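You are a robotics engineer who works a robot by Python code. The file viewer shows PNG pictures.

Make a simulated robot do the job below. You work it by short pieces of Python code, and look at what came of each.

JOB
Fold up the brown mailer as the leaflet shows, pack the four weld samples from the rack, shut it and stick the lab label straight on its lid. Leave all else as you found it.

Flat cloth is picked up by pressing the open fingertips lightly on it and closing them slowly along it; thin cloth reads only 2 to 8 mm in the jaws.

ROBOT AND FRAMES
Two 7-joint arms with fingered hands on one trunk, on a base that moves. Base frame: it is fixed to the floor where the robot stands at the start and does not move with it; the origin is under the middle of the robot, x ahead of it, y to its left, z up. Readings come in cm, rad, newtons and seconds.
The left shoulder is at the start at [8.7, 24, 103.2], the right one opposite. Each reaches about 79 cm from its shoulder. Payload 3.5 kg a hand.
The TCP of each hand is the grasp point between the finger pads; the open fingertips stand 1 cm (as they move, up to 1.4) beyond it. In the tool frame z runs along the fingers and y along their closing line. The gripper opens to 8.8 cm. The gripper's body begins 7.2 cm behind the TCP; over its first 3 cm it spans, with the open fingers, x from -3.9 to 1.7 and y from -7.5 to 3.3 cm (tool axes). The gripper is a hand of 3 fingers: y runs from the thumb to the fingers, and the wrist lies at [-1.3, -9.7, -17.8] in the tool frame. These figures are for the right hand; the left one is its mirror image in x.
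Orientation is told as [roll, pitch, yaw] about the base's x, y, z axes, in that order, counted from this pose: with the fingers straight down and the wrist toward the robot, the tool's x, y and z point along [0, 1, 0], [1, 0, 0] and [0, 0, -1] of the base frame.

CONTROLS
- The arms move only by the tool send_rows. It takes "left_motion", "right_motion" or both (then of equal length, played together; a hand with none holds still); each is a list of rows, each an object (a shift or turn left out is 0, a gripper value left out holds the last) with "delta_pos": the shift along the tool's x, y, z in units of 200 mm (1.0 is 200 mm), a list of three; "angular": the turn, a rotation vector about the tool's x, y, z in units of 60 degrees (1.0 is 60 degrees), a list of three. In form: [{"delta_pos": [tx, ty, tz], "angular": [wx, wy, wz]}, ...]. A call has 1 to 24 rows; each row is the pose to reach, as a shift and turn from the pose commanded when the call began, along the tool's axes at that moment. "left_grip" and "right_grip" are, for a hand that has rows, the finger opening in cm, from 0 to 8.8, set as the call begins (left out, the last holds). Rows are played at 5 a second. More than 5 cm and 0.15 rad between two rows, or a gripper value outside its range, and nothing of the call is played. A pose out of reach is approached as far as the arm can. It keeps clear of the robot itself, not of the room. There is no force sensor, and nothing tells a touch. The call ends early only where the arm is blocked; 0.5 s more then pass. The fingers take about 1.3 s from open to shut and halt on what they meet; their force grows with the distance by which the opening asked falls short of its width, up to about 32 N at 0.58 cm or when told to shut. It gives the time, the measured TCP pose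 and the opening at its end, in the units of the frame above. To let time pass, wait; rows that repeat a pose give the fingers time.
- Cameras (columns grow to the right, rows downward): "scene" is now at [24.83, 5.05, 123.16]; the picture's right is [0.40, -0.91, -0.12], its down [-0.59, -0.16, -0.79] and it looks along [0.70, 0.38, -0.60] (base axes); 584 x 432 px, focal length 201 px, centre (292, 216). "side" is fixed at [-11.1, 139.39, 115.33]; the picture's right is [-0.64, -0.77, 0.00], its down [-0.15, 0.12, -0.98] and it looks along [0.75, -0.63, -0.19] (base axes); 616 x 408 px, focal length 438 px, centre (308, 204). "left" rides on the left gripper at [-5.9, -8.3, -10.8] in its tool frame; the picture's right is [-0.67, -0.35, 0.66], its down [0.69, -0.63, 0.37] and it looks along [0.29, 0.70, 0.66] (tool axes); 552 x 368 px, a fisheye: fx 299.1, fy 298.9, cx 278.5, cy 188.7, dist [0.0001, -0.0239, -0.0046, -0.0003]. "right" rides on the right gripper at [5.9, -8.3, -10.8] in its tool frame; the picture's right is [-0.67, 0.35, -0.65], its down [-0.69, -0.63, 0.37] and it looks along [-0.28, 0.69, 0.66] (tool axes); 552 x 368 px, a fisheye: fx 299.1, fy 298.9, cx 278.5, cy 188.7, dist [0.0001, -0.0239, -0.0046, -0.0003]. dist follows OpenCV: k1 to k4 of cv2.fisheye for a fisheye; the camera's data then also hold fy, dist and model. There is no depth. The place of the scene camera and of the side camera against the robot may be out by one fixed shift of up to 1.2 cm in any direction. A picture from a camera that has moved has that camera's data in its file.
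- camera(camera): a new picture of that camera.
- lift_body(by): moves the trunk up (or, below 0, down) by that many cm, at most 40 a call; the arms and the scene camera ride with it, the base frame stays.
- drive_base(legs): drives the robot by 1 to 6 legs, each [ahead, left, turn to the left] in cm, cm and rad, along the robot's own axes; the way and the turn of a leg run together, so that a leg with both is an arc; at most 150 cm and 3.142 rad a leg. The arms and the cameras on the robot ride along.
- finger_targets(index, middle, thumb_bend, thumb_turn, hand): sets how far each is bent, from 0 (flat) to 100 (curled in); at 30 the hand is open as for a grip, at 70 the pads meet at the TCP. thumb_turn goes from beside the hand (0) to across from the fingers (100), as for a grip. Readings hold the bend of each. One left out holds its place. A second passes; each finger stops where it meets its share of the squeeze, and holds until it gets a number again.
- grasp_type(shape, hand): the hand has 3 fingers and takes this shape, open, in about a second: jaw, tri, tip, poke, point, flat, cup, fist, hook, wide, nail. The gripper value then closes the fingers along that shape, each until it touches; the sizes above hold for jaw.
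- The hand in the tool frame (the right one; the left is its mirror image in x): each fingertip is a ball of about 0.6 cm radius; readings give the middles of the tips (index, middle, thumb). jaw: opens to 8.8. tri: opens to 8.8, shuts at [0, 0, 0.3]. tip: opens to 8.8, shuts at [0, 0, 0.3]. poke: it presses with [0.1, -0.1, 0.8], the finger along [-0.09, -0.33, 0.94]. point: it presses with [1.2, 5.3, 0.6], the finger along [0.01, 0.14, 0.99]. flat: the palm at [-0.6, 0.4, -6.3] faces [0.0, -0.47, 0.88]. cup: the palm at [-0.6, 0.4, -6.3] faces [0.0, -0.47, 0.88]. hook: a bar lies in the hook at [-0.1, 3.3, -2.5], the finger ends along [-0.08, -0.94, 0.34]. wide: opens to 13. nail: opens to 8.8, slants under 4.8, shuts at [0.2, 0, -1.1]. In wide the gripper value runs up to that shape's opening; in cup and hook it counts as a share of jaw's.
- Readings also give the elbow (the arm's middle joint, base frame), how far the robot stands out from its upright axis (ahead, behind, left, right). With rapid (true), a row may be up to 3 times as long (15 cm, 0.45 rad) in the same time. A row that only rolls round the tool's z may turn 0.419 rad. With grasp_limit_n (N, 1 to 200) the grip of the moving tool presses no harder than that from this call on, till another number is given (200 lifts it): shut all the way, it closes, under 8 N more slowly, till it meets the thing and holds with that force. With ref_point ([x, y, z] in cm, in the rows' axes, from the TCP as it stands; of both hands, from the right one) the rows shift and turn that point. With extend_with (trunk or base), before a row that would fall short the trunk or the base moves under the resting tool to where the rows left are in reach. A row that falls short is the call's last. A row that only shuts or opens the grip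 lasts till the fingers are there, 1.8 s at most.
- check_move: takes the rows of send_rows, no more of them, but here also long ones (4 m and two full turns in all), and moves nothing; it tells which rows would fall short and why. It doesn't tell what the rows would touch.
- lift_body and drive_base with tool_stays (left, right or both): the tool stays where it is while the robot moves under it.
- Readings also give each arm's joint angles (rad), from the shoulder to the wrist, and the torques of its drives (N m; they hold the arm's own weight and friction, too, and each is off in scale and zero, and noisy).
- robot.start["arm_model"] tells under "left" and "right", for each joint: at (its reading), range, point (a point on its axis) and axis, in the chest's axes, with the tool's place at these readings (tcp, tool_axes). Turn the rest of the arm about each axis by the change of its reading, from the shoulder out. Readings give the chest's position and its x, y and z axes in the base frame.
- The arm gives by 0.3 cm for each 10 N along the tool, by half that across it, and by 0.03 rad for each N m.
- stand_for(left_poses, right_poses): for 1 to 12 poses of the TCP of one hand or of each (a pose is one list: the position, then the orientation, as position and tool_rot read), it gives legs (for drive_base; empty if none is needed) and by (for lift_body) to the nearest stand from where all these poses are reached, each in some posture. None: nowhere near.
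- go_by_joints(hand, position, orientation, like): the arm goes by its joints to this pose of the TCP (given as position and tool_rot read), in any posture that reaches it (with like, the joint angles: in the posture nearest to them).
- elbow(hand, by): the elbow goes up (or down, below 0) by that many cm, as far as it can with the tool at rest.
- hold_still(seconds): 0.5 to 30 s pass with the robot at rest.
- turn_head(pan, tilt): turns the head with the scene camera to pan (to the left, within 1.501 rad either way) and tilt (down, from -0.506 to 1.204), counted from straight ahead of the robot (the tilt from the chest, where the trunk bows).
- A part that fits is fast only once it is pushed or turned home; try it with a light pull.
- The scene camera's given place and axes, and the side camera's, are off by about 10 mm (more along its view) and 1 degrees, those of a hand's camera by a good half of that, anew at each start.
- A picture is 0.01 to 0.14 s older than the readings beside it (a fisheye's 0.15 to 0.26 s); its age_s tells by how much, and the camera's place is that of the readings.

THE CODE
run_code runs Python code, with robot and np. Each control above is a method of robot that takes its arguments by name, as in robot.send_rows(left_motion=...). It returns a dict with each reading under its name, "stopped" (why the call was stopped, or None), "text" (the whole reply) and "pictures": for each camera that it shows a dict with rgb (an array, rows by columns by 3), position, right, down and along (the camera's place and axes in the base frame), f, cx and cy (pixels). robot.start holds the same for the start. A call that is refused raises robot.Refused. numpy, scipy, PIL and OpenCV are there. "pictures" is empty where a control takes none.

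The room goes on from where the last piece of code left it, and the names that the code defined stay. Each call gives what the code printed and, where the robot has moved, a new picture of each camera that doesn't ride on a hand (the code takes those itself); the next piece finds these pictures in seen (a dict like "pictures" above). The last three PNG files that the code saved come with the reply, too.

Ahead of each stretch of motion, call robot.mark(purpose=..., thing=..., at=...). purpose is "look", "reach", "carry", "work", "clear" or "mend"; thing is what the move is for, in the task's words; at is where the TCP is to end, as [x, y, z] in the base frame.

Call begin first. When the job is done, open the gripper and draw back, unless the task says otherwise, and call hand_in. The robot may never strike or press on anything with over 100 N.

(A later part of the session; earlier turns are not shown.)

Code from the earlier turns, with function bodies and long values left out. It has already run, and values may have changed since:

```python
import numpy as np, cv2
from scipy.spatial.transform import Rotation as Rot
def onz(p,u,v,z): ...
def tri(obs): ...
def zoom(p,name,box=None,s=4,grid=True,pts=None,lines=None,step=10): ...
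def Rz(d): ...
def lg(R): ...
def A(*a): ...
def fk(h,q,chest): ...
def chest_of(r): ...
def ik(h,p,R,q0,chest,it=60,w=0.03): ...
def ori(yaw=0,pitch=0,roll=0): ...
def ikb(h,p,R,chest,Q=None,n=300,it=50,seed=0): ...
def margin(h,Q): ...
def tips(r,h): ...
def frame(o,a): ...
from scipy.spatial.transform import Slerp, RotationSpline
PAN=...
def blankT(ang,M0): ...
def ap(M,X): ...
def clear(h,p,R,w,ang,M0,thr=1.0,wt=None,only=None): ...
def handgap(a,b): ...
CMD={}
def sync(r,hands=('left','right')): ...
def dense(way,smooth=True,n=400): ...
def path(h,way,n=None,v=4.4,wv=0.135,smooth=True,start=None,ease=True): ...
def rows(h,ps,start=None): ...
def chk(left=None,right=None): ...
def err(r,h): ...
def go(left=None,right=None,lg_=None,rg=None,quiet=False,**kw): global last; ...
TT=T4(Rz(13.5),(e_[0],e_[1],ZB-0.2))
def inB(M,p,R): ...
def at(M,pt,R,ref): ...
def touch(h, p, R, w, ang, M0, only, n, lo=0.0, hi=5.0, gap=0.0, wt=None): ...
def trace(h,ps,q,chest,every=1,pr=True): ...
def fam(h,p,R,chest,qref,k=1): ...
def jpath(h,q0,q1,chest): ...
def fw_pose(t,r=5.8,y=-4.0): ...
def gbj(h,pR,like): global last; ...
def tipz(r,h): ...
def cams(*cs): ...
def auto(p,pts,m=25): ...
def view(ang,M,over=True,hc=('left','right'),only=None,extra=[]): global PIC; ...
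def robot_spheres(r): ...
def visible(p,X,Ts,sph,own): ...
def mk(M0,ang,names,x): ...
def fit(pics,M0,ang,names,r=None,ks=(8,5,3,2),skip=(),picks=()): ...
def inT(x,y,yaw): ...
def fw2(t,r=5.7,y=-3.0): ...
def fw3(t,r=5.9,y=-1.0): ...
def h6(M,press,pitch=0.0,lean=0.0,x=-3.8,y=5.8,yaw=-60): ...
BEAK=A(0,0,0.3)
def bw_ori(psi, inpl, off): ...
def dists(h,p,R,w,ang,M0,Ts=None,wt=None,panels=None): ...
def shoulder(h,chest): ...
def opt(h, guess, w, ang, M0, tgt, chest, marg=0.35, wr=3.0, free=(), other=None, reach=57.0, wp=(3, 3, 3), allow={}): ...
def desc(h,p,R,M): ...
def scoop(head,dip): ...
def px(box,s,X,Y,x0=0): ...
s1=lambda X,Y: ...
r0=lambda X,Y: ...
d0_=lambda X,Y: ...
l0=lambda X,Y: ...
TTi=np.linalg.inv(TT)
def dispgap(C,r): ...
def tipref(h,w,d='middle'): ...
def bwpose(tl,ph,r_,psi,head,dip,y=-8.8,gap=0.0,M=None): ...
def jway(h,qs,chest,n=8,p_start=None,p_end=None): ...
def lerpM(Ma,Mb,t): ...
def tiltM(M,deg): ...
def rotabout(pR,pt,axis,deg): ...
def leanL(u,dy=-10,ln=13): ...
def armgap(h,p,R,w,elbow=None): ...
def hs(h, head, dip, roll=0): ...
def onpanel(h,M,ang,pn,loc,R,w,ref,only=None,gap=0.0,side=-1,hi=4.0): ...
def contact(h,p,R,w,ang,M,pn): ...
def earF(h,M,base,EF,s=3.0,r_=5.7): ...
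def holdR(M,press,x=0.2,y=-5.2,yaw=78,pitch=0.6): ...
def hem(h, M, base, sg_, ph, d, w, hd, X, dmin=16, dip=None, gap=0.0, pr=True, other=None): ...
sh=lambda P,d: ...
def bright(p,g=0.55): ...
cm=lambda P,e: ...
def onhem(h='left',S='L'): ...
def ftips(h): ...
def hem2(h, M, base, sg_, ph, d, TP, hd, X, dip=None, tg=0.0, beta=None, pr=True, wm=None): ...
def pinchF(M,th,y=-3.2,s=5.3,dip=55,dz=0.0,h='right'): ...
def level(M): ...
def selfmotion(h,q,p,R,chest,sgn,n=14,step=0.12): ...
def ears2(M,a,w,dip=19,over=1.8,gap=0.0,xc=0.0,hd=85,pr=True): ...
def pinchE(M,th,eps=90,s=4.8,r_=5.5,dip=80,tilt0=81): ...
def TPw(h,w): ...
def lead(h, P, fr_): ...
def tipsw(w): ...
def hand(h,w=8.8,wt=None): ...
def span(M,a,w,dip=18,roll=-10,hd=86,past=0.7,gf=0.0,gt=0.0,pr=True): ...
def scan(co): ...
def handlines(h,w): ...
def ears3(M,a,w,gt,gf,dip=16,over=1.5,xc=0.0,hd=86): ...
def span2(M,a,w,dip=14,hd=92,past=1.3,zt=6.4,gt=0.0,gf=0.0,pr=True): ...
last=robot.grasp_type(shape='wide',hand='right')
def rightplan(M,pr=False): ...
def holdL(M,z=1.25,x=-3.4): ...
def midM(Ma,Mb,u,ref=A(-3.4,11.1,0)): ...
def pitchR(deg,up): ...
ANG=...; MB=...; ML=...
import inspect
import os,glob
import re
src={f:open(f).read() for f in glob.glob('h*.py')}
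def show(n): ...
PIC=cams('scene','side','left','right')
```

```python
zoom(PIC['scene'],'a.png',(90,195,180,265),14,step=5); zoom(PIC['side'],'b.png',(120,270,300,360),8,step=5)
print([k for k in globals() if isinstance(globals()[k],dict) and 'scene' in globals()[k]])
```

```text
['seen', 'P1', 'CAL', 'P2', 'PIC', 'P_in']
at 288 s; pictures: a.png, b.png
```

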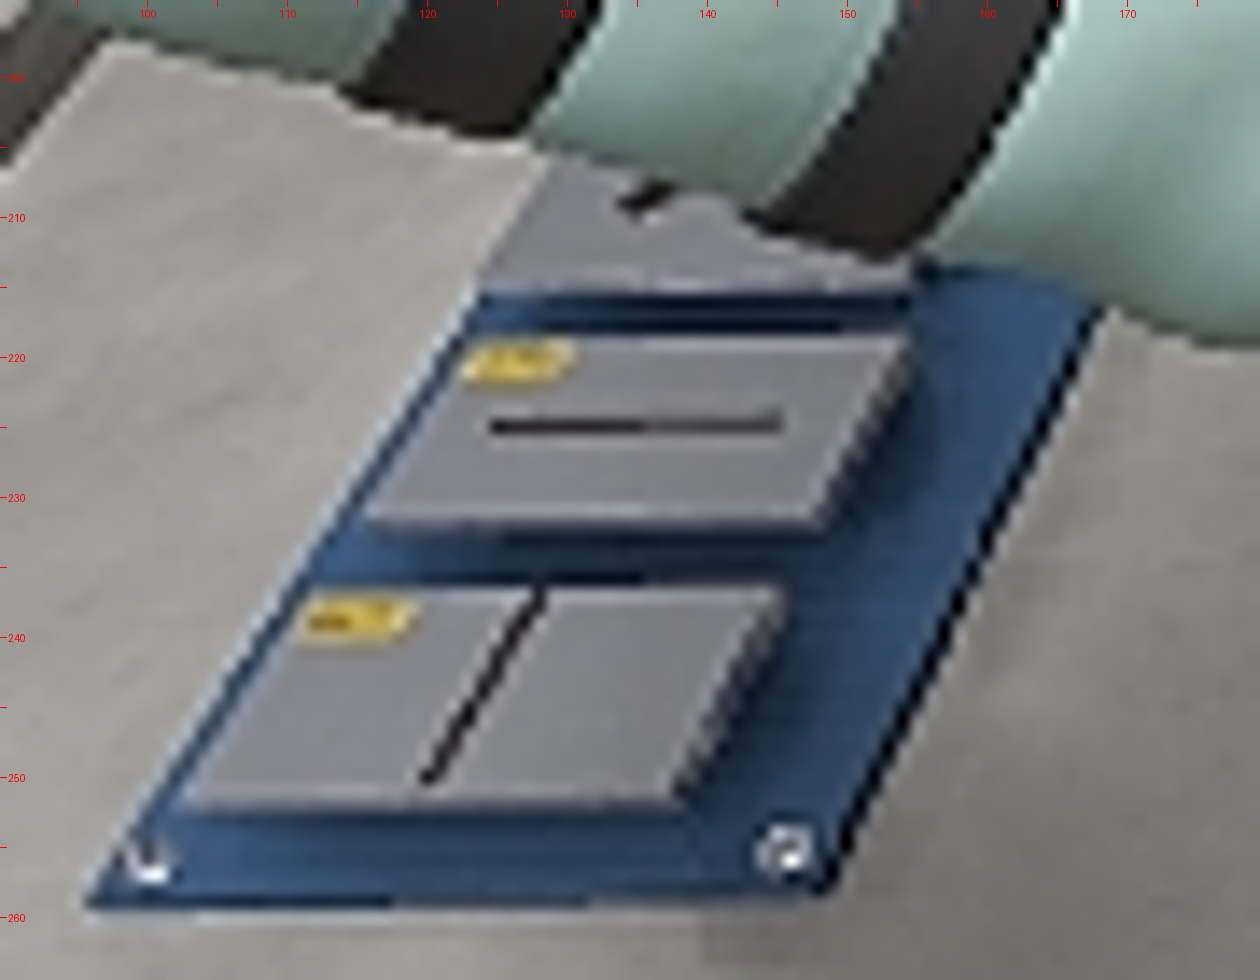

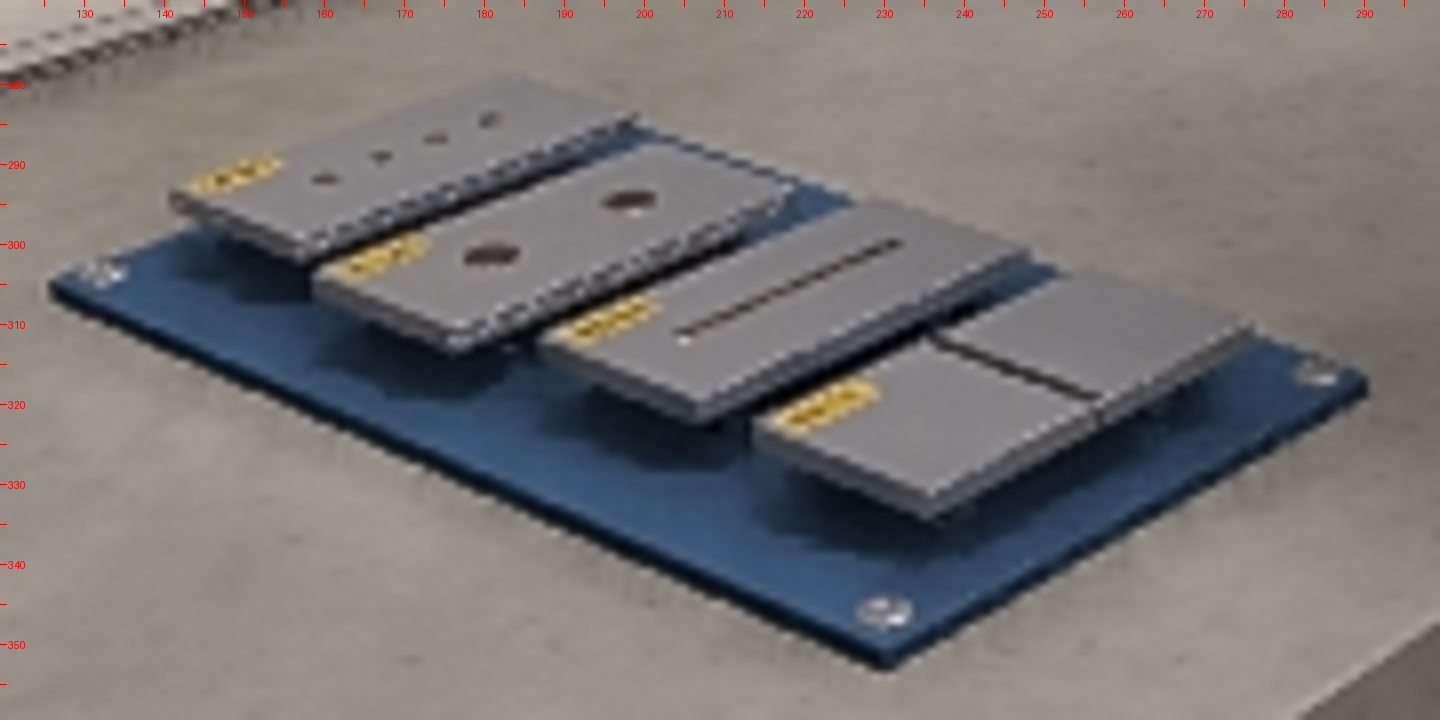

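```python
S_=lambda x,y:(90+x/14-.5,195+y/14-.5); D_=lambda x,y:(120+x/8-.5,270+y/8-.5)
sc_={1:[(178,797),(672,795),(772,588),(303,590)],2:[(362,517),(812,517),(905,335),(468,337)],3:[(480,283),(908,280)]}
sd_={1:[(930,495),(1252,325),(1075,268),(752,422)],2:[(700,403),(1028,250),(872,196),(538,335)],3:[(452,335),(795,188),(655,140),(315,272)],4:[(305,243),(638,113),(510,70),(170,192)]}
for k in sc_:
    for a,b in zip(sc_[k],sd_[k]):
        X,e=tri([(PIC['scene'],*S_(*a)),(PIC['side'],*D_(*b))]); print(k,ap(TTi,X).round(2),e)
for a,b in (((148,862),(885,610)),((785,850),(1315,372))):
    X,e=tri([(PIC['scene'],*S_(*a)),(PIC['side'],*D_(*b))]); print('screw',ap(TTi,X).round(2),e)
for z in (2.6,3.0):
  for k in sd_: print(z,k,[ap(TTi,onz(PIC['side'],*D_(*b),80.05+z))[:2].round(1) for b in sd_[k]])
```

```text
1 [ 8.63 57.77  2.2 ] [0.03, 0.03]
1 [ 8.56 47.87  2.13] [0.05, 0.05]
1 [13.6  48.06  2.15] [0.12, 0.12]
1 [13.59 57.87  2.3 ] [0.03, 0.03]
2 [15.47 57.68  2.16] [0.04, 0.04]
2 [15.31 47.9   2.16] [0.03, 0.03]
2 [20.35 47.93  2.2 ] [0.08, 0.08]
2 [20.42 57.81  2.3 ] [0.05, 0.05]
3 [22.27 58.64  2.06] [0.09, 0.09]
3 [22.14 48.66  2.13] [0.17, 0.17]
screw [ 8.18 59.4   0.52] [0.06, 0.06]
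screw [ 8.09 46.28  0.57] [0.03, 0.03]
2.6 1 [array([ 8. , 58.3]), array([ 8. , 48.6]), array([13.1, 48.7]), array([13.2, 58.3])]
2.6 2 [array([14.7, 58.3]), array([14.7, 48.6]), array([19.8, 48.5]), array([20. , 58.2])]
2.6 3 [array([21.4, 59.3]), array([21.6, 49.3]), array([26.6, 49.2]), array([26.6, 59.1])]
2.6 4 [array([28.2, 58.2]), array([28.4, 48.3]), array([33.4, 48.3]), array([33.3, 58.3])]
3.0 1 [array([ 7.4, 58.9]), array([ 7.4, 49.3]), array([12.5, 49.4]), array([12.5, 58.8])]
3.0 2 [array([14. , 58.9]), array([14. , 49.3]), array([19.1, 49.2]), array([19.3, 58.7])]
3.0 3 [array([20.7, 59.8]), array([20.9, 49.9]), array([25.9, 49.9]), array([25.8, 59.6])]
3.0 4 [array([27.3, 58.8]), array([27.6, 49. ]), array([32.5, 48.9]), array([32.4, 58.8])]
at 288 s; pictures: none, as the robot has not moved
```

```python
PL={}
for k in sd_:
    c=np.array([ap(TTi,onz(PIC['side'],*D_(*b),80.05+2.2)) for b in sd_[k]]); PL[k]=c.mean(0); print(k,c[:,:2].round(2).tolist(),PL[k].round(2))
for w in (5.0,5.6,6.5):
    S,N=hand('left',w); print(w); 
    for nm in ('index','middle','thumb'): print(nm,S[N==nm][[-1,-2,-3,-5,-7,0]].round(2).tolist())
print(set(N))
S,N=hand('left',5.6)
for nm in set(N):
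    if nm not in('index','middle','thumb'): print(nm,S[N==nm].round(1).tolist())
CH=chest_of(last)
for k in (1,4):
    p,R=inB(TT,A(PL[k][0],PL[k][1],2.2),ori(0)); Q,pts=ikb('left',p,R,CH)
    print(k,len(Q))
    if len(Q):
        m=np.array([margin('left',q) for q in Q]); 
        for i in np.argsort(-m)[:60:8]: print(Q[i].round(2),m[i].round(2),ap(TTi,pts[i][3]).round(0))
p,R=inB(MB,A(1.5,0,1),ori(0)); Q,pts=ikb('left',p,R,CH); m=np.array([margin('left',q) for q in Q]); print(len(Q),clear('left',p,R,6,ANG,MB,2))
for i in np.argsort(-m)[:80:8]: print(Q[i].round(2),m[i].round(2),ap(TTi,pts[i][3]).round(0))
```

```text
1 [[8.58, 57.79], [8.54, 47.95], [13.74, 48.03], [13.8, 57.72]] [11.16 52.87  2.2 ]
2 [[15.33, 57.77], [15.3, 47.93], [20.51, 47.85], [20.68, 57.65]] [17.95 52.8   2.2 ]
3 [[22.18, 58.76], [22.35, 48.61], [27.44, 48.57], [27.4, 58.51]] [24.84 53.61  2.2 ]
4 [[28.97, 57.65], [29.21, 47.61], [34.29, 47.58], [34.14, 57.74]] [31.65 52.65  2.2 ]
5.0
index [[-0.5, 3.05, 0.28, 0.58], [-0.52, 3.06, -0.29, 0.61], [-0.53, 3.07, -0.85, 0.64], [-0.57, 3.1, -1.98, 0.69], [-0.6, 3.12, -3.11, 0.75], [-0.7, 2.4, -6.5, 0.8]]
middle [[0.87, 3.09, 0.3, 0.58], [0.91, 3.24, -0.32, 0.61], [0.94, 3.4, -0.93, 0.64], [1.01, 3.7, -2.17, 0.69], [1.08, 4.0, -3.4, 0.75], [1.3, 2.6, -6.8, 0.8]]
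thumb [[-0.0, -3.16, 0.2, 0.6], [-0.05, -3.18, -0.4, 0.63], [-0.1, -3.2, -1.0, 0.67], [-0.2, -3.23, -2.2, 0.73], [-0.3, -3.27, -3.4, 0.8], [-0.6, -2.6, -7.0, 1.25]]
5.6
index [[-0.5, 3.35, 0.26, 0.58], [-0.52, 3.32, -0.3, 0.61], [-0.53, 3.3, -0.86, 0.64], [-0.57, 3.25, -1.99, 0.69], [-0.6, 3.2, -3.12, 0.75], [-0.7, 2.4, -6.5, 0.8]]
middle [[0.87, 3.39, 0.3, 0.58], [0.91, 3.52, -0.32, 0.61], [0.94, 3.64, -0.95, 0.64], [1.01, 3.9, -2.2, 0.69], [1.08, 4.15, -3.45, 0.75], [1.3, 2.6, -6.8, 0.8]]
thumb [[-0.0, -3.46, 0.18, 0.6], [-0.05, -3.44, -0.42, 0.63], [-0.1, -3.42, -1.01, 0.67], [-0.2, -3.39, -2.21, 0.73], [-0.3, -3.35, -3.41, 0.8], [-0.6, -2.6, -7.0, 1.25]]
6.5
index [[-0.5, 3.79, 0.24, 0.58], [-0.52, 3.71, -0.32, 0.61], [-0.53, 3.64, -0.88, 0.64], [-0.57, 3.48, -2.0, 0.69], [-0.6, 3.33, -3.13, 0.75], [-0.7, 2.4, -6.5, 0.8]]
middle [[0.87, 3.84, 0.3, 0.58], [0.91, 3.93, -0.34, 0.61], [0.94, 4.02, -0.97, 0.64], [1.01, 4.2, -2.24, 0.69], [1.08, 4.37, -3.52, 0.75], [1.3, 2.6, -6.8, 0.8]]
thumb [[-0.0, -3.9, 0.16, 0.6], [-0.05, -3.83, -0.43, 0.63], [-0.1, -3.76, -1.03, 0.67], [-0.2, -3.62, -2.23, 0.73], [-0.3, -3.48, -3.42, 0.8], [-0.6, -2.6, -7.0, 1.25]]
{np.str_('thumb'), np.str_('ring'), np.str_('index'), np.str_('middle'), np.str_('palm'), np.str_('cam'), np.str_('wrist')}
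ring [[-1.3, -4.9, -11.6, 1.4], [-1.0, -3.9, -12.4, 1.4], [-0.0, -3.1, -13.0, 1.4], [1.3, -2.8, -13.2, 1.4], [2.6, -3.1, -13.0, 1.4], [3.6, -3.9, -12.4, 1.4], [3.9, -4.9, -11.6, 1.4], [3.6, -5.9, -10.8, 1.4], [2.6, -6.7, -10.2, 1.4], [1.3, -7.0, -10.0, 1.4], [-0.0, -6.7, -10.2, 1.4], [-1.0, -5.9, -10.8, 1.4]]
palm [[-0.6, -3.2, -9.6, 1.3], [-0.6, -2.3, -9.2, 1.2], [-0.6, -1.5, -8.7, 1.2], [-0.6, -0.6, -8.3, 1.2], [-0.7, 0.3, -7.9, 1.1], [-0.7, 1.1, -7.4, 1.0], [-0.7, 2.0, -7.0, 1.0], [2.2, -3.2, -9.6, 1.3], [2.1, -2.3, -9.2, 1.2], [1.9, -1.5, -8.8, 1.2], [1.8, -0.6, -8.4, 1.2], [1.6, 0.3, -8.0, 1.1], [1.5, 1.1, -7.6, 1.0], [1.3, 2.0, -7.2, 1.0], [0.7, -3.2, -9.6, 1.4], [0.6, -2.3, -9.2, 1.3], [0.6, -1.5, -8.8, 1.3], [0.5, -0.6, -8.4, 1.2], [0.4, 0.3, -7.9, 1.1], [0.4, 1.1, -7.5, 1.1], [0.3, 2.0, -7.1, 1.0]]
cam [[-6.2, -8.9, -11.4, 1.7], [-5.5, -8.5, -11.5, 0.7], [-4.3, -7.7, -11.5, 0.7], [-3.2, -6.8, -11.6, 0.7], [-2.0, -6.0, -11.6, 0.7], [-4.5, -8.5, -13.3, 0.6]]
wrist [[1.3, -6.4, -13.6, 3.4], [1.3, -7.5, -15.0, 3.7], [1.3, -8.6, -16.4, 4.0], [1.3, -9.7, -17.8, 4.3]]
1 211
[ 0.07  1.26 -0.08  1.7   1.35 -0.96  0.49] 0.81 [-27.  56.  24.]
[ 0.18  1.5  -0.41  1.71  1.36 -0.68  0.57] 0.8 [-25.  57.  31.]
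[ 0.28  0.49  0.59  1.72  1.17 -1.78  0.19] 0.8 [-22.  43.   8.]
[ 0.81  1.7  -1.27  1.74  1.25 -0.37  0.75] 0.77 [-21.  57.  37.]
[ 0.42  0.31  0.78  1.73  1.07 -1.95  0.07] 0.71 [-18.  38.   7.]
[ 1.38  1.69 -1.96  1.74 -2.22  0.22 -2.27] 0.6 [-19.  56.  40.]
[ 0.64  0.13  1.07  1.74  0.88 -2.08 -0.15] 0.53 [-13.  32.   9.]
[ 1.47  1.68 -2.07  1.73 -2.28  0.2  -2.19] 0.49 [-19.  56.  41.]
4 186
[1.27 0.45 1.51 0.53 2.32 1.17 1.92] 0.49 [-1. 37. 25.]
[ 1.33  0.46  1.76  0.53 -0.42 -1.12 -0.67] 0.49 [-0. 37. 26.]
[ 1.22  0.46  1.33  0.53 -0.01 -1.2  -0.51] 0.49 [-1. 37. 24.]
[ 1.2   0.47  1.24  0.52  0.06 -1.21 -0.48] 0.49 [-1. 38. 24.]
[ 1.16  0.94 -1.08  0.52  1.95 -0.8  -0.12] 0.49 [-4. 45. 27.]
[ 1.12  0.92 -0.92  0.52  1.82 -0.85 -0.1 ] 0.49 [-5. 45. 27.]
[ 1.41  0.94 -2.08  0.52 -0.49  0.59  2.4 ] 0.48 [-3. 44. 31.]
[ 1.28  0.97 -1.57  0.53  2.38 -0.68 -0.23] 0.48 [-4. 45. 29.]
145 {'base': (0.02, 'middle'), 'back': (0.84, 'middle'), 'table': (0.22, 'middle')}
[ 0.84  0.31 -0.96  1.84  0.85 -2.07  1.92] 0.68 [-7. 31. 12.]
[ 1.02  0.42 -1.15  1.84  0.98 -2.    2.1 ] 0.67 [-4. 33. 17.]
[ 0.77  0.25 -0.88  1.83  0.78 -2.09  1.83] 0.65 [-9. 30. 11.]
[ 1.63  0.49 -1.79  1.85  1.16 -1.54  2.48] 0.53 [ 3. 29. 33.]
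[ 1.83  0.41 -2.01  1.84  1.18 -1.33  2.58] 0.42 [ 3. 26. 38.]
[ 2.01  0.3  -2.19  1.83 -2.58  1.13 -1.06] 0.28 [ 2. 21. 42.]
[ 2.16  0.16 -2.37  1.83 -2.47  0.91 -0.81] 0.2 [-0. 16. 45.]
[ 1.78  0.44 -1.95  1.84 -2.75  1.39 -1.38] 0.11 [ 3. 27. 37.]
[ 1.69  0.47 -1.86  1.84 -2.82  1.47 -1.48] 0.04 [ 3. 28. 35.]
[ 0.33 -0.38 -0.37  1.81 -0.01 -1.79  0.9 ] 0.02 [-23.  15.   7.]
at 288 s; pictures: none, as the robot has not moved
```

```python
print(BEAK)
def best(h,p,R,n=4,near=None):
    Q,pts=ikb(h,p,R,CH)
    if not len(Q): print('   none'); return None
    m=np.array([margin(h,q) for q in Q]); k=-m if near is None else np.linalg.norm(Q-near,axis=1)
    for i in np.argsort(k)[:n*6:6]: print('   ',Q[i].round(2),m[i].round(2),ap(TTi,pts[i][3]).round(0))
    return Q[np.argsort(k)[0]]
A2=dict(ANG)
for head,dip,roll in ((90,35,0),(75,35,0),(75,45,20),(60,45,30)):
    R=hs('right',head,dip,roll); print('sweep',head,dip,roll)
    for f in (0,45,90,112):
        A2['flap']=f; P=onpanel('right',MB,A2,'flap',(29.98+5.6,-1.0),R,0,A(0,0,0.3)); P=P[:2] if len(P)==2 else P
        if not isinstance(P,tuple): P=(P,MB[:3,:3]@R)
        print(' ',f,ap(np.linalg.inv(MB),P[0]).round(1),contact('right',*P,0,A2,MB,'flap'),clear('right',*P,0,A2,MB,1.5))
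        if f in(0,112): best('right',*P,n=1,near=A(0.1,0.3,0.2,1.8,2.0,-1.4,0.5))
```

```text
[0.  0.  0.3]
sweep 90 35 0
  0 [11.2 -1.2 28.3] ('thumb', array([37.9, -3.8])) {'flap': (-0.01, 'thumb')}
    [ 0.94  0.14 -0.    1.85  1.28 -1.84  1.55] 0.54 [ -5. -20.  15.]
  45 [ 4.7 -1.2 27.6] ('thumb', array([36.1, -1. ])) {'flap': (-0.01, 'thumb')}
  90 [ 2.1 -1.2 24.2] ('middle', array([35. , -1.5])) {'flap': (-0.03, 'middle')}
  112 [ 1.9 -1.2 22.2] ('middle', array([35.3, -1.5])) {'flap': (-0.01, 'middle')}
    [ 0.61  0.11 -0.12  2.22  1.22 -1.87  1.62] 0.29 [-13. -21.   8.]
sweep 75 35 0
  0 [11.8 -1.2 28.2] ('thumb', array([37.9, -3.1])) {'flap': (-0.01, 'thumb')}
    [ 0.9  -0.05  0.02  1.96  0.92 -1.94  1.68] 0.35 [ -7. -15.  13.]
  45 [ 4.7 -1.2 27.7] ('thumb', array([37.2, -1.6])) {'flap': (-0.02, 'thumb')}
  90 [ 2.1 -1.2 24.2] ('middle', array([35.1, -1.6])) {'flap': (-0.03, 'middle')}
  112 [ 1.9 -1.2 22.1] ('middle', array([35.4, -1.6])) {'flap': (-0.01, 'middle')}
    [ 0.51 -0.25 -0.11  2.32  0.8  -2.01  1.57] 0.15 [-17. -11.   7.]
sweep 75 45 20
  0 [11.8 -1.2 28.3] ('thumb', array([37.7, -3.2])) {'flap': (-0.11, 'thumb')}
    [ 0.92  0.1  -0.06  1.93  1.03 -1.8   1.34] 0.5 [ -5. -19.  14.]
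  45 [ 4.8 -1.2 27.8] ('thumb', array([37.1, -1.7])) {'flap': (-0.04, 'thumb')}
  90 [ 2.1 -1.2 24. ] ('middle', array([34.9, -1.6])) {'flap': (0.0, 'middle')}
  112 [ 2.  -1.2 22. ] ('middle', array([35.1, -1.6])) {'flap': (-0.04, 'middle')}
    [ 0.55 -0.08 -0.14  2.3   0.92 -1.91  1.28] 0.22 [-15. -16.   7.]
sweep 60 45 30
  0 [11.7 -1.2 28.3] ('thumb', array([37.4, -2.7])) {'flap': (-0.69, 'thumb')}
    [ 0.86 -0.03 -0.08  2.01  0.73 -1.76  1.27] 0.37 [ -8. -15.  12.]
  45 [ 4.9 -1.2 27.9] ('thumb', array([37.7, -1.8])) {'flap': (-0.02, 'thumb')}
  90 [ 2.  -1.2 23.8] ('middle', array([34.9, -1.8])) {'flap': (-0.04, 'middle')}
  112 [ 2.  -1.2 21.9] ('middle', array([35.1, -1.8])) {'flap': (-0.02, 'middle')}
    [ 0.44 -0.22 -0.23  2.35  0.56 -1.77  1.11] 0.16 [-19. -12.   6.]
at 288 s; pictures: none, as the robot has not moved
```

```python
MBi=np.linalg.inv(MB)
def digit_on(h,M,ang,pn,loc,R,w,dig,side=-1,gap=0.0):
    Ts=blankT(ang,M); Rw=M[:3,:3]@R; n=Ts[pn][:3,2]*side
    return ap(Ts[pn],[loc[0],loc[1],0])+n*(0.7+gap)-Rw@tipref(h,w,dig),Rw
def others(h,P,w,ang,M,dig,panels=None):
    D,C,r,N=dists(h,*P,w,ang,M,panels=panels); t=P[0]+P[1]@tipref(h,w,dig); far=np.linalg.norm(C-t,axis=1)>2.0
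    o={k:(round(float(v[far].min()),1),str(N[far][v[far].argmin()])) for k,v in D.items()}
    k=min(o,key=lambda k:o[k][0]); return k,o[k]
A2=dict(ANG)
for w in (3,5.5):
  for head,dip,roll in ((100,30,0),(100,30,20),(100,45,20),(90,30,30),(110,30,30)):
    out=[]
    for f in (0,30,60,90,112):
        A2['flap']=f; R=hs('right',head,dip,roll+ (f*0.3)); P=digit_on('right',MB,A2,'flap',(29.98+5.7,-1.5),R,w,'thumb'); out.append(others('right',P,w,A2,MB,'thumb'))
    print(w,head,dip,roll,out)
print('prop')
for w in (0,):
  for head,dip,roll in ((-60,0,0),(-60,10,0),(-70,0,0),(-50,0,0),(-60,0,30),(-60,-10,0),(-45,0,0)):
    for rho in (10.5,11.5):
      out=[]
      for f in (0,90,105,115):
        A2['flap']=f; R=hs('left',head,dip,roll); P=digit_on('left',MB,A2,'lid',(15.43+rho,0),R,w,'middle',side=1); out.append(others('left',P,w,A2,MB,'middle'))
      print(w,head,dip,roll,rho,out)
```

```text
3 100 30 0 [('flap', (-0.4, 'thumb')), ('flap', (0.3, 'thumb')), ('flap', (0.8, 'thumb')), ('flap', (1.0, 'thumb')), ('flap', (-0.0, 'middle'))]
3 100 30 20 [('flap', (-0.6, 'thumb')), ('flap', (0.3, 'thumb')), ('flap', (0.7, 'thumb')), ('flap', (0.8, 'thumb')), ('flap', (0.8, 'thumb'))]
3 100 45 20 [('flap', (-0.4, 'thumb')), ('flap', (0.4, 'thumb')), ('flap', (1.1, 'thumb')), ('flap', (1.4, 'thumb')), ('flap', (0.9, 'middle'))]
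3 90 30 30 [('flap', (-0.8, 'thumb')), ('flap', (-0.2, 'thumb')), ('flap', (0.4, 'thumb')), ('flap', (0.8, 'thumb')), ('flap', (0.8, 'thumb'))]
3 110 30 30 [('flap', (-0.0, 'thumb')), ('flap', (0.6, 'thumb')), ('flap', (0.9, 'thumb')), ('flap', (0.8, 'thumb')), ('dR', (-0.3, 'ring'))]
5.5 100 30 0 [('flap', (0.2, 'thumb')), ('flap', (0.8, 'thumb')), ('flap', (1.2, 'thumb')), ('flap', (1.2, 'thumb')), ('lid', (0.5, 'middle'))]
5.5 100 30 20 [('flap', (0.2, 'thumb')), ('flap', (0.8, 'thumb')), ('flap', (1.2, 'thumb')), ('flap', (1.2, 'thumb')), ('flap', (1.0, 'thumb'))]
5.5 100 45 20 [('flap', (0.1, 'thumb')), ('flap', (0.9, 'thumb')), ('flap', (1.5, 'thumb')), ('flap', (1.7, 'thumb')), ('flap', (1.5, 'thumb'))]
5.5 90 30 30 [('flap', (-0.3, 'thumb')), ('flap', (0.4, 'thumb')), ('flap', (1.0, 'thumb')), ('flap', (1.2, 'thumb')), ('flap', (1.1, 'thumb'))]
5.5 110 30 30 [('flap', (0.5, 'thumb')), ('flap', (1.0, 'thumb')), ('flap', (1.3, 'thumb')), ('flap', (1.2, 'thumb')), ('lid', (-0.0, 'ring'))]
prop
0 -60 0 0 10.5 [('lid', (-0.4, 'middle')), ('lid', (-0.4, 'middle')), ('flap', (-0.5, 'thumb')), ('flap', (-1.1, 'thumb'))]
0 -60 0 0 11.5 [('lid', (-0.4, 'middle')), ('lid', (-0.4, 'middle')), ('flap', (-1.2, 'palm')), ('flap', (-1.3, 'palm'))]
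0 -60 10 0 10.5 [('lid', (-0.4, 'middle')), ('lid', (-0.4, 'middle')), ('flap', (-1.1, 'thumb')), ('flap', (-1.2, 'palm'))]
0 -60 10 0 11.5 [('lid', (-0.4, 'middle')), ('flap', (-1.2, 'palm')), ('flap', (-1.2, 'palm')), ('flap', (-1.2, 'palm'))]
0 -70 0 0 10.5 [('lid', (-0.8, 'middle')), ('lid', (-0.8, 'middle')), ('lid', (-0.8, 'middle')), ('flap', (-1.3, 'palm'))]
0 -70 0 0 11.5 [('lid', (-0.8, 'middle')), ('lid', (-0.8, 'middle')), ('flap', (-1.3, 'thumb')), ('flap', (-1.2, 'palm'))]
0 -50 0 0 10.5 [('lid', (0.2, 'middle')), ('lid', (0.2, 'middle')), ('flap', (-0.5, 'palm')), ('flap', (-1.0, 'palm'))]
0 -50 0 0 11.5 [('lid', (0.2, 'middle')), ('lid', (0.2, 'middle')), ('flap', (-1.2, 'thumb')), ('flap', (-1.1, 'palm'))]
0 -60 0 30 10.5 [('lid', (-0.2, 'middle')), ('lid', (-0.2, 'middle')), ('lid', (-0.2, 'middle')), ('flap', (-0.9, 'palm'))]
0 -60 0 30 11.5 [('lid', (-0.2, 'middle')), ('lid', (-0.2, 'middle')), ('flap', (-1.1, 'palm')), ('flap', (-0.9, 'palm'))]
0 -60 -10 0 10.5 [('lid', (-0.4, 'middle')), ('lid', (-0.4, 'middle')), ('lid', (-0.4, 'middle')), ('lid', (-0.4, 'middle'))]
0 -60 -10 0 11.5 [('lid', (-0.4, 'middle')), ('lid', (-0.4, 'middle')), ('lid', (-0.4, 'middle')), ('flap', (-1.1, 'thumb'))]
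0 -45 0 0 10.5 [('lid', (0.4, 'middle')), ('lid', (0.4, 'middle')), ('flap', (-0.4, 'palm')), ('flap', (-1.0, 'palm'))]
0 -45 0 0 11.5 [('lid', (0.4, 'middle')), ('lid', (0.4, 'middle')), ('flap', (-1.1, 'palm')), ('flap', (-1.1, 'palm'))]
at 288 s; pictures: none, as the robot has not moved
```

```python
qR=np.array(last['right_joint angles']); qL=np.array(last['left_joint angles'])
up=lambda P,z:(P[0]+A(0,0,z),P[1])
WR=inB(ML,A(4,-18,26),hs('right',95,40,20))
seq=[up(CMD['right'],8),WR]
A2=dict(ANG)
for f in (0,60,112):
    A2['flap']=f; seq.append(digit_on('right',MB,A2,'flap',(29.98+5.7,-1.5),hs('right',102,40,20+f*.3),5.5,'thumb'))
seq+=[inB(ML,A(12,-17,22),hs('right',100,25,0)),inB(ML,A(11.8,-15.2,14),hs('right',100,20,0)),inB(ML,A(5,-10.3,14),hs('right',105,20,0)),inB(ML,A(3,-10.3,13),hs('right',105,20,40)),inB(ML,A(-3,-12,18),hs('right',60,35,60)),inB(ML,A(-4,-2,15),hs('right',10,45,90)),inB(ML,A(-5,-2,9),hs('right',10,60,90))]
ps=[];prev=CMD['right'];idx=[]
for s_ in seq:
    ps+=path('right',[s_],start=prev,ease=False); prev=s_; idx.append(len(ps)-1)
qs=trace('right',ps,qR,CH,pr=False)
for i in idx:
    pp,RR,pts,ax=fk('right',qs[i],CH); print(i,qs[i].round(2),'m %.2f'%margin('right',qs[i]),'e %.1f'%np.linalg.norm(pp-ps[i][0]),ap(TTi,pts[3]).round(0),ap(TTi,pts[5]).round(0))
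c=chk(right=seq)
print('low family')
q0=best('right',*WR,n=1,near=A(0.6,0.3,0.1,1.9,1.4,-1.7,1.2))
qs=[None]*idx[1]+trace('right',ps[idx[1]:],q0,CH,pr=False)
for i in idx[1:]:
    pp,RR,pts,ax=fk('right',qs[i],CH); print(i,qs[i].round(2),'m %.2f'%margin('right',qs[i]),'e %.1f'%np.linalg.norm(pp-ps[i][0]),ap(TTi,pts[3]).round(0),ap(TTi,pts[5]).round(0))
```

```text
1 [ 2.07  1.06 -2.31  2.01 -0.2   0.34  1.48] m 0.26 e 0.0 [ -4. -35.  48.] [  8. -19.  27.]
11 [ 1.75  1.62 -1.79  2.01 -0.01  0.39  2.31] m 0.51 e 0.0 [-16. -47.  44.] [  7. -32.  34.]
16 [ 2.03  1.01 -1.94  1.65  0.43  0.31  2.17] m 0.63 e 0.0 [ -3. -33.  47.] [ 16. -15.  37.]
19 [ 1.78  1.12 -1.67  1.85  0.41  0.3   1.79] m 0.67 e 0.0 [ -4. -38.  42.] [ 12. -15.  34.]
22 [ 1.54  1.07 -1.52  1.8   0.23  0.47  1.5 ] m 0.72 e 0.0 [ -3. -38.  37.] [ 13. -16.  28.]
30 [ 1.72  1.3  -1.92  1.6   0.3   0.6   2.3 ] m 0.65 e 0.0 [ -8. -42.  42.] [ 16. -32.  28.]
32 [ 1.42  1.17 -1.74  1.5   0.41  0.63  2.07] m 0.83 e 0.0 [ -6. -41.  35.] [ 15. -30.  19.]
34 [ 1.36  1.23 -1.67  1.79  0.51  0.46  1.96] m 0.73 e 0.0 [ -8. -43.  34.] [ 10. -26.  19.]
40 [ 1.02  1.09 -1.33  1.56  0.14  0.97  1.34] m 0.95 e 0.0 [ -9. -42.  26.] [ 12. -27.  12.]
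46 [ 0.13  0.94 -0.3   2.39  0.68 -0.36  0.83] m 0.12 e 0.0 [-26. -44.  15.] [ -6. -24.  21.]
52 [ 0.1   0.08 -0.78  2.41 -0.37 -1.24  0.86] m 0.10 e 0.0 [-29. -21.   4.] [-13.  -4.  21.]
54 [ 0.1   0.07 -0.76  2.35 -0.15 -1.46  0.9 ] m 0.16 e 0.0 [-29. -20.   4.] [-12.  -3.  20.]
right hand would fall short: row 11, 12 (row 11: the arm would meet the robot's body; short by 5.2 cm and 0.367 rad; another posture of the arm reaches the last pose; with extend_with the robot looks for a place from which the rows are in reach)
right fingertips at the last pose, as now bent (base frame): [[55.0, 50.4, 89.7], [55.6, 49.1, 89.7], [52.4, 48.7, 88.0]]
low family
    [ 0.64  0.49  0.29  1.97  1.94 -1.84  0.99] 0.54 [-12. -33.  12.]
11 [ 0.62  0.55  0.25  1.97  1.94 -1.75  0.96] m 0.54 e 0.0 [-12. -35.  13.] [  7. -32.  34.]
16 [ 1.03  0.4  -0.18  1.63  1.65 -1.46  0.91] m 0.80 e 0.0 [ -3. -26.  19.] [ 16. -15.  37.]
19 [ 0.88  0.4  -0.18  1.81  1.77 -1.37  0.6 ] m 0.70 e 0.0 [ -6. -28.  15.] [ 12. -15.  34.]
22 [ 0.77  0.34 -0.17  1.77  1.94 -1.37  0.15] m 0.75 e 0.0 [ -8. -27.  12.] [ 13. -16.  28.]
30 [ 0.72  0.65 -0.01  1.57  1.96 -1.41  0.94] m 0.90 e 0.0 [-10. -36.  16.] [ 16. -32.  28.]
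32 [ 0.61  0.47  0.04  1.47  1.92 -1.37  0.73] m 0.87 e 0.0 [-12. -32.  11.] [ 15. -30.  19.]
34 [ 0.47  0.44 -0.03  1.76  1.86 -1.36  0.84] m 0.76 e 0.0 [-16. -32.   9.] [ 10. -26.  19.]
40 [ 0.46  0.23  0.14  1.54  2.29 -1.64  0.01] m 0.58 e 0.0 [-17. -26.   7.] [ 12. -27.  12.]
46 [ 0.05  0.24  0.06  2.39  1.37 -1.06  0.15] m 0.12 e 0.0 [-29. -28.   4.] [ -6. -24.  21.]
52 [-0.02 -0.05 -0.73  2.4  -0.38 -1.1   0.65] m 0.11 e 0.0 [-33. -17.   4.] [-13.  -4.  21.]
54 [ 0.04  0.   -0.73  2.35 -0.17 -1.4   0.79] m 0.16 e 0.0 [-31. -18.   4.] [-12.  -3.  20.]
at 288 s; pictures: scene, side
```

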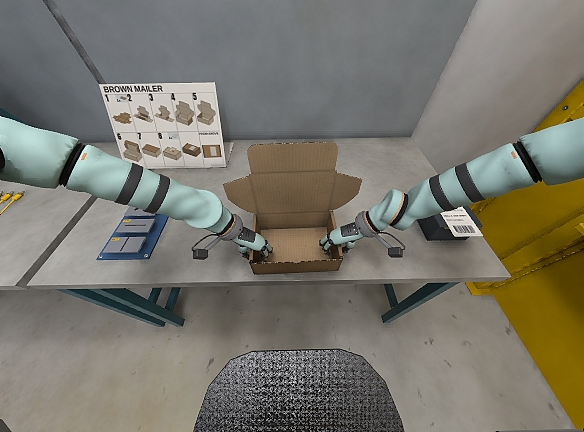

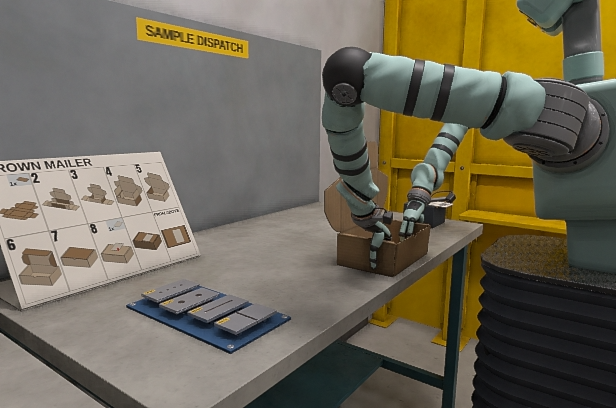

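```python
PLC={1:(11.13,52.88),2:(17.92,52.82),3:(24.75,53.63),4:(31.6,52.65)}
def grasp_pose(k,z,dx=0,dy=0): return inB(TT,A(PLC[k][0]+dx,PLC[k][1]+dy,z),ori(0))
pre1=grasp_pose(1,6.5)
L0=CMD['left']; R0c=CMD['right']
L1=up(L0,7.8); R1=up(R0c,7.8)
for tgt in (A(0.81,1.7,-1.27,1.74,1.25,-0.37,0.75),A(0.18,1.5,-0.41,1.71,1.36,-0.68,0.57)):
    q1=ik('left',*L1,qL,CH)[0]; q2=ik('left',*pre1,tgt,CH)[0]
    w_=jway('left',[q1,q2],CH,n=6,p_start=L1,p_end=pre1)
    print(q1.round(2),q2.round(2),[ap(TTi,p).round(0).tolist() for p,R in w_])
mid=inB(TT,A(6.5,24,14),ori(-70)); mid2=inB(TT,A(10,45,12),ori(-15))
Lp=path('left',[up(L0,4),L1,mid,mid2,pre1]); print(len(Lp))
trace('left',Lp,qL,CH,every=2); c=chk(left=Lp)
```

```text
[ 1.48  1.14 -1.47  2.04  2.03 -0.93 -0.28] [ 0.8   1.78 -1.17  1.8   1.44 -0.45  0.64] [[9.0, 19.0, 9.0], [11.0, 25.0, 7.0], [12.0, 31.0, 6.0], [13.0, 38.0, 5.0], [12.0, 46.0, 5.0], [11.0, 53.0, 6.0]]
[ 1.48  1.14 -1.47  2.04  2.03 -0.93 -0.28] [ 0.16  1.62 -0.36  1.77  1.47 -0.69  0.58] [[9.0, 18.0, 9.0], [11.0, 23.0, 8.0], [13.0, 30.0, 6.0], [13.0, 38.0, 5.0], [12.0, 46.0, 5.0], [11.0, 53.0, 6.0]]
16
    0 e 0.0 0.00 [ 1.76  1.02 -2.    1.97  2.11 -0.48 -0.57] m 0.54 elb [-2. 43. 41.] wr [ 7. 22. 23.]
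    2 e 0.0 0.00 [ 1.65  1.23 -1.64  2.08  2.1  -0.8  -0.33] m 0.43 elb [-6. 48. 40.] wr [ 7. 24. 30.]
    4 e 0.0 0.00 [ 1.46  1.49 -1.45  2.16  2.09 -0.8  -0.27] m 0.36 elb [-13.  53.  40.] wr [ 5. 32. 32.]
    6 e 0.0 0.00 [ 1.32  1.64 -1.36  2.18  2.   -0.7  -0.15] m 0.33 elb [-17.  55.  40.] wr [ 3. 37. 31.]
    8 e 0.0 0.00 [ 1.21  1.76 -1.31  2.18  1.88 -0.62  0.02] m 0.34 elb [-21.  56.  41.] wr [ 2. 41. 31.]
    10 e 0.0 0.00 [ 1.13  1.83 -1.29  2.13  1.75 -0.58  0.23] m 0.39 elb [-23.  56.  42.] wr [ 1. 44. 31.]
    12 e 0.0 0.00 [ 1.05  1.87 -1.27  2.03  1.64 -0.55  0.43] m 0.49 elb [-24.  56.  42.] wr [ 1. 48. 30.]
    14 e 0.0 0.00 [ 0.92  1.81 -1.28  1.85  1.47 -0.45  0.6 ] m 0.66 elb [-23.  57.  41.] wr [ 1. 53. 26.]
    15 e 0.0 0.00 [ 0.88  1.79 -1.27  1.8   1.43 -0.43  0.64] m 0.71 elb [-23.  57.  40.] wr [ 1. 54. 24.]
every row is in reach
left fingertips at the last pose, as now bent (base frame): [[50.4, 101.0, 86.4], [50.1, 102.4, 86.4], [46.7, 100.7, 86.4]]
at 288 s; pictures: scene, side
```

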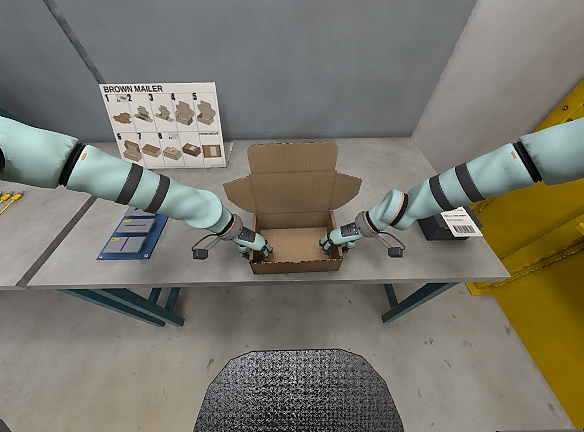

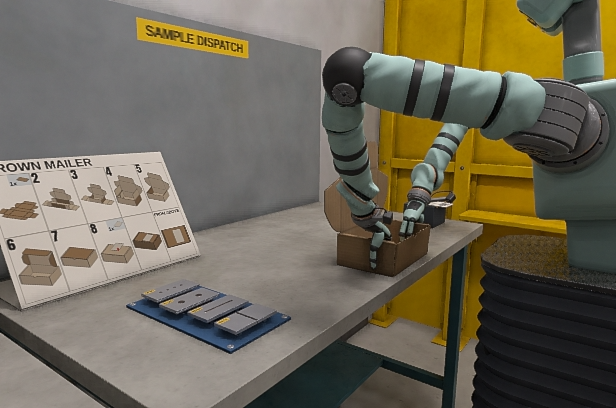

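```python
def minclear(h,ps,w,ang,M,start=None,sub=3,thr=1.5,pr=True):
    out={}; prev=start or CMD[h]
    for i,P in enumerate(ps):
        sl=Slerp([0,1],Rot.from_matrix([prev[1],P[1]]))
        for u in (np.arange(sub)+1)/sub:
            for k,v in clear(h,prev[0]+(P[0]-prev[0])*u,sl(u).as_matrix(),w,ang,M,thr).items():
                if k not in out or v[0]<out[k][0]: out[k]=(v[0],v[1],i)
        prev=P
    if pr: print(h,w,out)
    return out
Lp=[up(L0,2),up(L0,5.5),up(L0,9)]; Lp+=path('left',[inB(TT,A(6.5,24,14),ori(-70)),mid2,pre1],start=Lp[-1])[0:]
Rp=[up(R0c,2),up(R0c,5.5),up(R0c,9)]; Rp+=path('right',[inB(ML,A(-1,-14,19),hs('right',92,70,60)),WR],start=Rp[-1])
print(len(Lp),len(Rp),desc('right',*R0c,ML))
for w in (2.4,5.6): minclear('left',Lp,w,ANG,MB); minclear('right',Rp,w,ANG,MB)
print([ap(MBi,p).round(1).tolist() for p,R in Rp]); print([ap(TTi,p).round(1).tolist() for p,R in Lp])
print([round(float(np.degrees(np.linalg.norm(lg(a[1]@b[1].T)))),1) for a,b in zip(Rp[1:],Rp[:-1])])
```

```text
17 14 ('head 86 dip 86 y', array([0.07, 0.99, 0.07]), 'wr', array([  8., -19.,  19.]))
left 2.4 {'eFL': (1.04, 'index', 0), 'sL': (0.85, 'thumb', 0), 'bL': (0.74, 'index', 2), 'iL': (0.68, 'index', 0)}
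right 2.4 {'eFR': (1.09, 'thumb', 0), 'sR': (0.74, 'thumb', 0), 'bR': (0.84, 'thumb', 2), 'iR': (0.83, 'middle', 0)}
left 5.6 {'eFL': (1.34, 'thumb', 0), 'sL': (1.03, 'thumb', 0), 'bL': (1.03, 'thumb', 0), 'iL': (1.44, 'palm', 0)}
right 5.6 {'sR': (1.5, 'palm', 0), 'bR': (1.27, 'index', 0), 'iR': (1.27, 'index', 0)}
[[-2.6, -11.0, 4.3], [-2.6, -11.0, 7.8], [-2.6, -11.0, 11.3], [-2.5, -11.4, 12.5], [-2.1, -12.3, 14.7], [-1.7, -13.1, 16.8], [-1.1, -13.8, 18.6], [-0.5, -14.5, 20.1], [0.1, -15.2, 21.5], [0.9, -15.9, 22.8], [1.7, -16.5, 24.0], [2.5, -17.1, 24.9], [3.5, -17.7, 25.7], [4.0, -18.0, 26.0]]
[[5.7, 14.4, 4.3], [5.7, 14.4, 7.8], [5.7, 14.4, 11.3], [5.8, 16.0, 11.9], [6.0, 19.3, 13.1], [6.3, 22.4, 13.9], [6.7, 25.4, 14.0], [7.1, 28.1, 13.9], [7.6, 30.8, 13.8], [8.0, 33.4, 13.6], [8.5, 35.9, 13.4], [8.9, 38.6, 13.0], [9.4, 41.5, 12.6], [9.9, 44.6, 12.1], [10.5, 48.1, 10.4], [10.9, 51.3, 7.8], [11.1, 52.9, 6.5]]
[0.0, 0.0, 3.8, 7.7, 7.7, 7.7, 7.7, 7.7, 7.7, 7.7, 7.7, 7.7, 3.8]
at 288 s; pictures: none, as the robot has not moved
```

```python
Rp=Rp[:3]+path('right',[inB(ML,A(-1,-14,19),hs('right',92,70,60)),WR],start=Rp[2],n=14)
c=chk(left=Lp,right=Rp)
if 'every row' in c['text']:
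    robot.mark(purpose='reach',thing='weld sample 1',at=[float(x) for x in pre1[0]])
    r=go(left=Lp,right=Rp,lg_=5.6,rg=5.5)
    PIC=cams('scene','side','left')
    def plate_lines(k,c=None,z=2.2,yaw=0,M=None):
        c=c or PLC[k]; V=np.array([(-2.5,-5,0),(2.5,-5,0),(2.5,5,0),(-2.5,5,0)])@Rz(yaw).T+A(c[0],c[1],z); V=ap(TT if M is None else M,V); return list(zip(V,np.roll(V,-1,0)))
    ln=sum([plate_lines(k) for k in PLC],[])
    zoom(PIC['left'],'a.png',None,2.4,lines=ln,pts=tips(last,'left')); zoom(PIC['side'],'b.png',(110,200,330,370),6,lines=ln,pts=tips(last,'left')); zoom(PIC['scene'],'c.png',None,2)
```

```text
every row is in reach
left fingertips at the last pose, as now bent (base frame): [[50.4, 101.0, 86.4], [50.1, 102.4, 86.4], [46.7, 100.7, 86.4]]
right fingertips at the last pose, as now bent (base frame): [[67.5, 37.4, 106.7], [68.3, 36.8, 105.7], [65.0, 35.3, 105.5]]
left t 291.6 err [0.03 0.13 0.1 ] [ 0.    0.24 -0.32] w 5.39 q [1.698, 1.761, -2.197, 1.792, 1.347, -0.293, 0.709] tips [[-0.52, 3.42, 0.3], [0.88, 3.41, 0.3], [-0.06, -3.49, 0.18]]
right t 291.6 err [-0.21 -0.09 -0.07] [ 0.06  0.12 -0.13] w 5.36 q [2.107, 1.564, -2.244, 2.004, 0.429, 0.435, 1.874] tips [[0.51, 3.35, 0.32], [-0.97, 3.32, 0.31], [0.0, -3.35, 0.2]]
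at 292 s; pictures: scene, side, a.png, b.png, c.png
```

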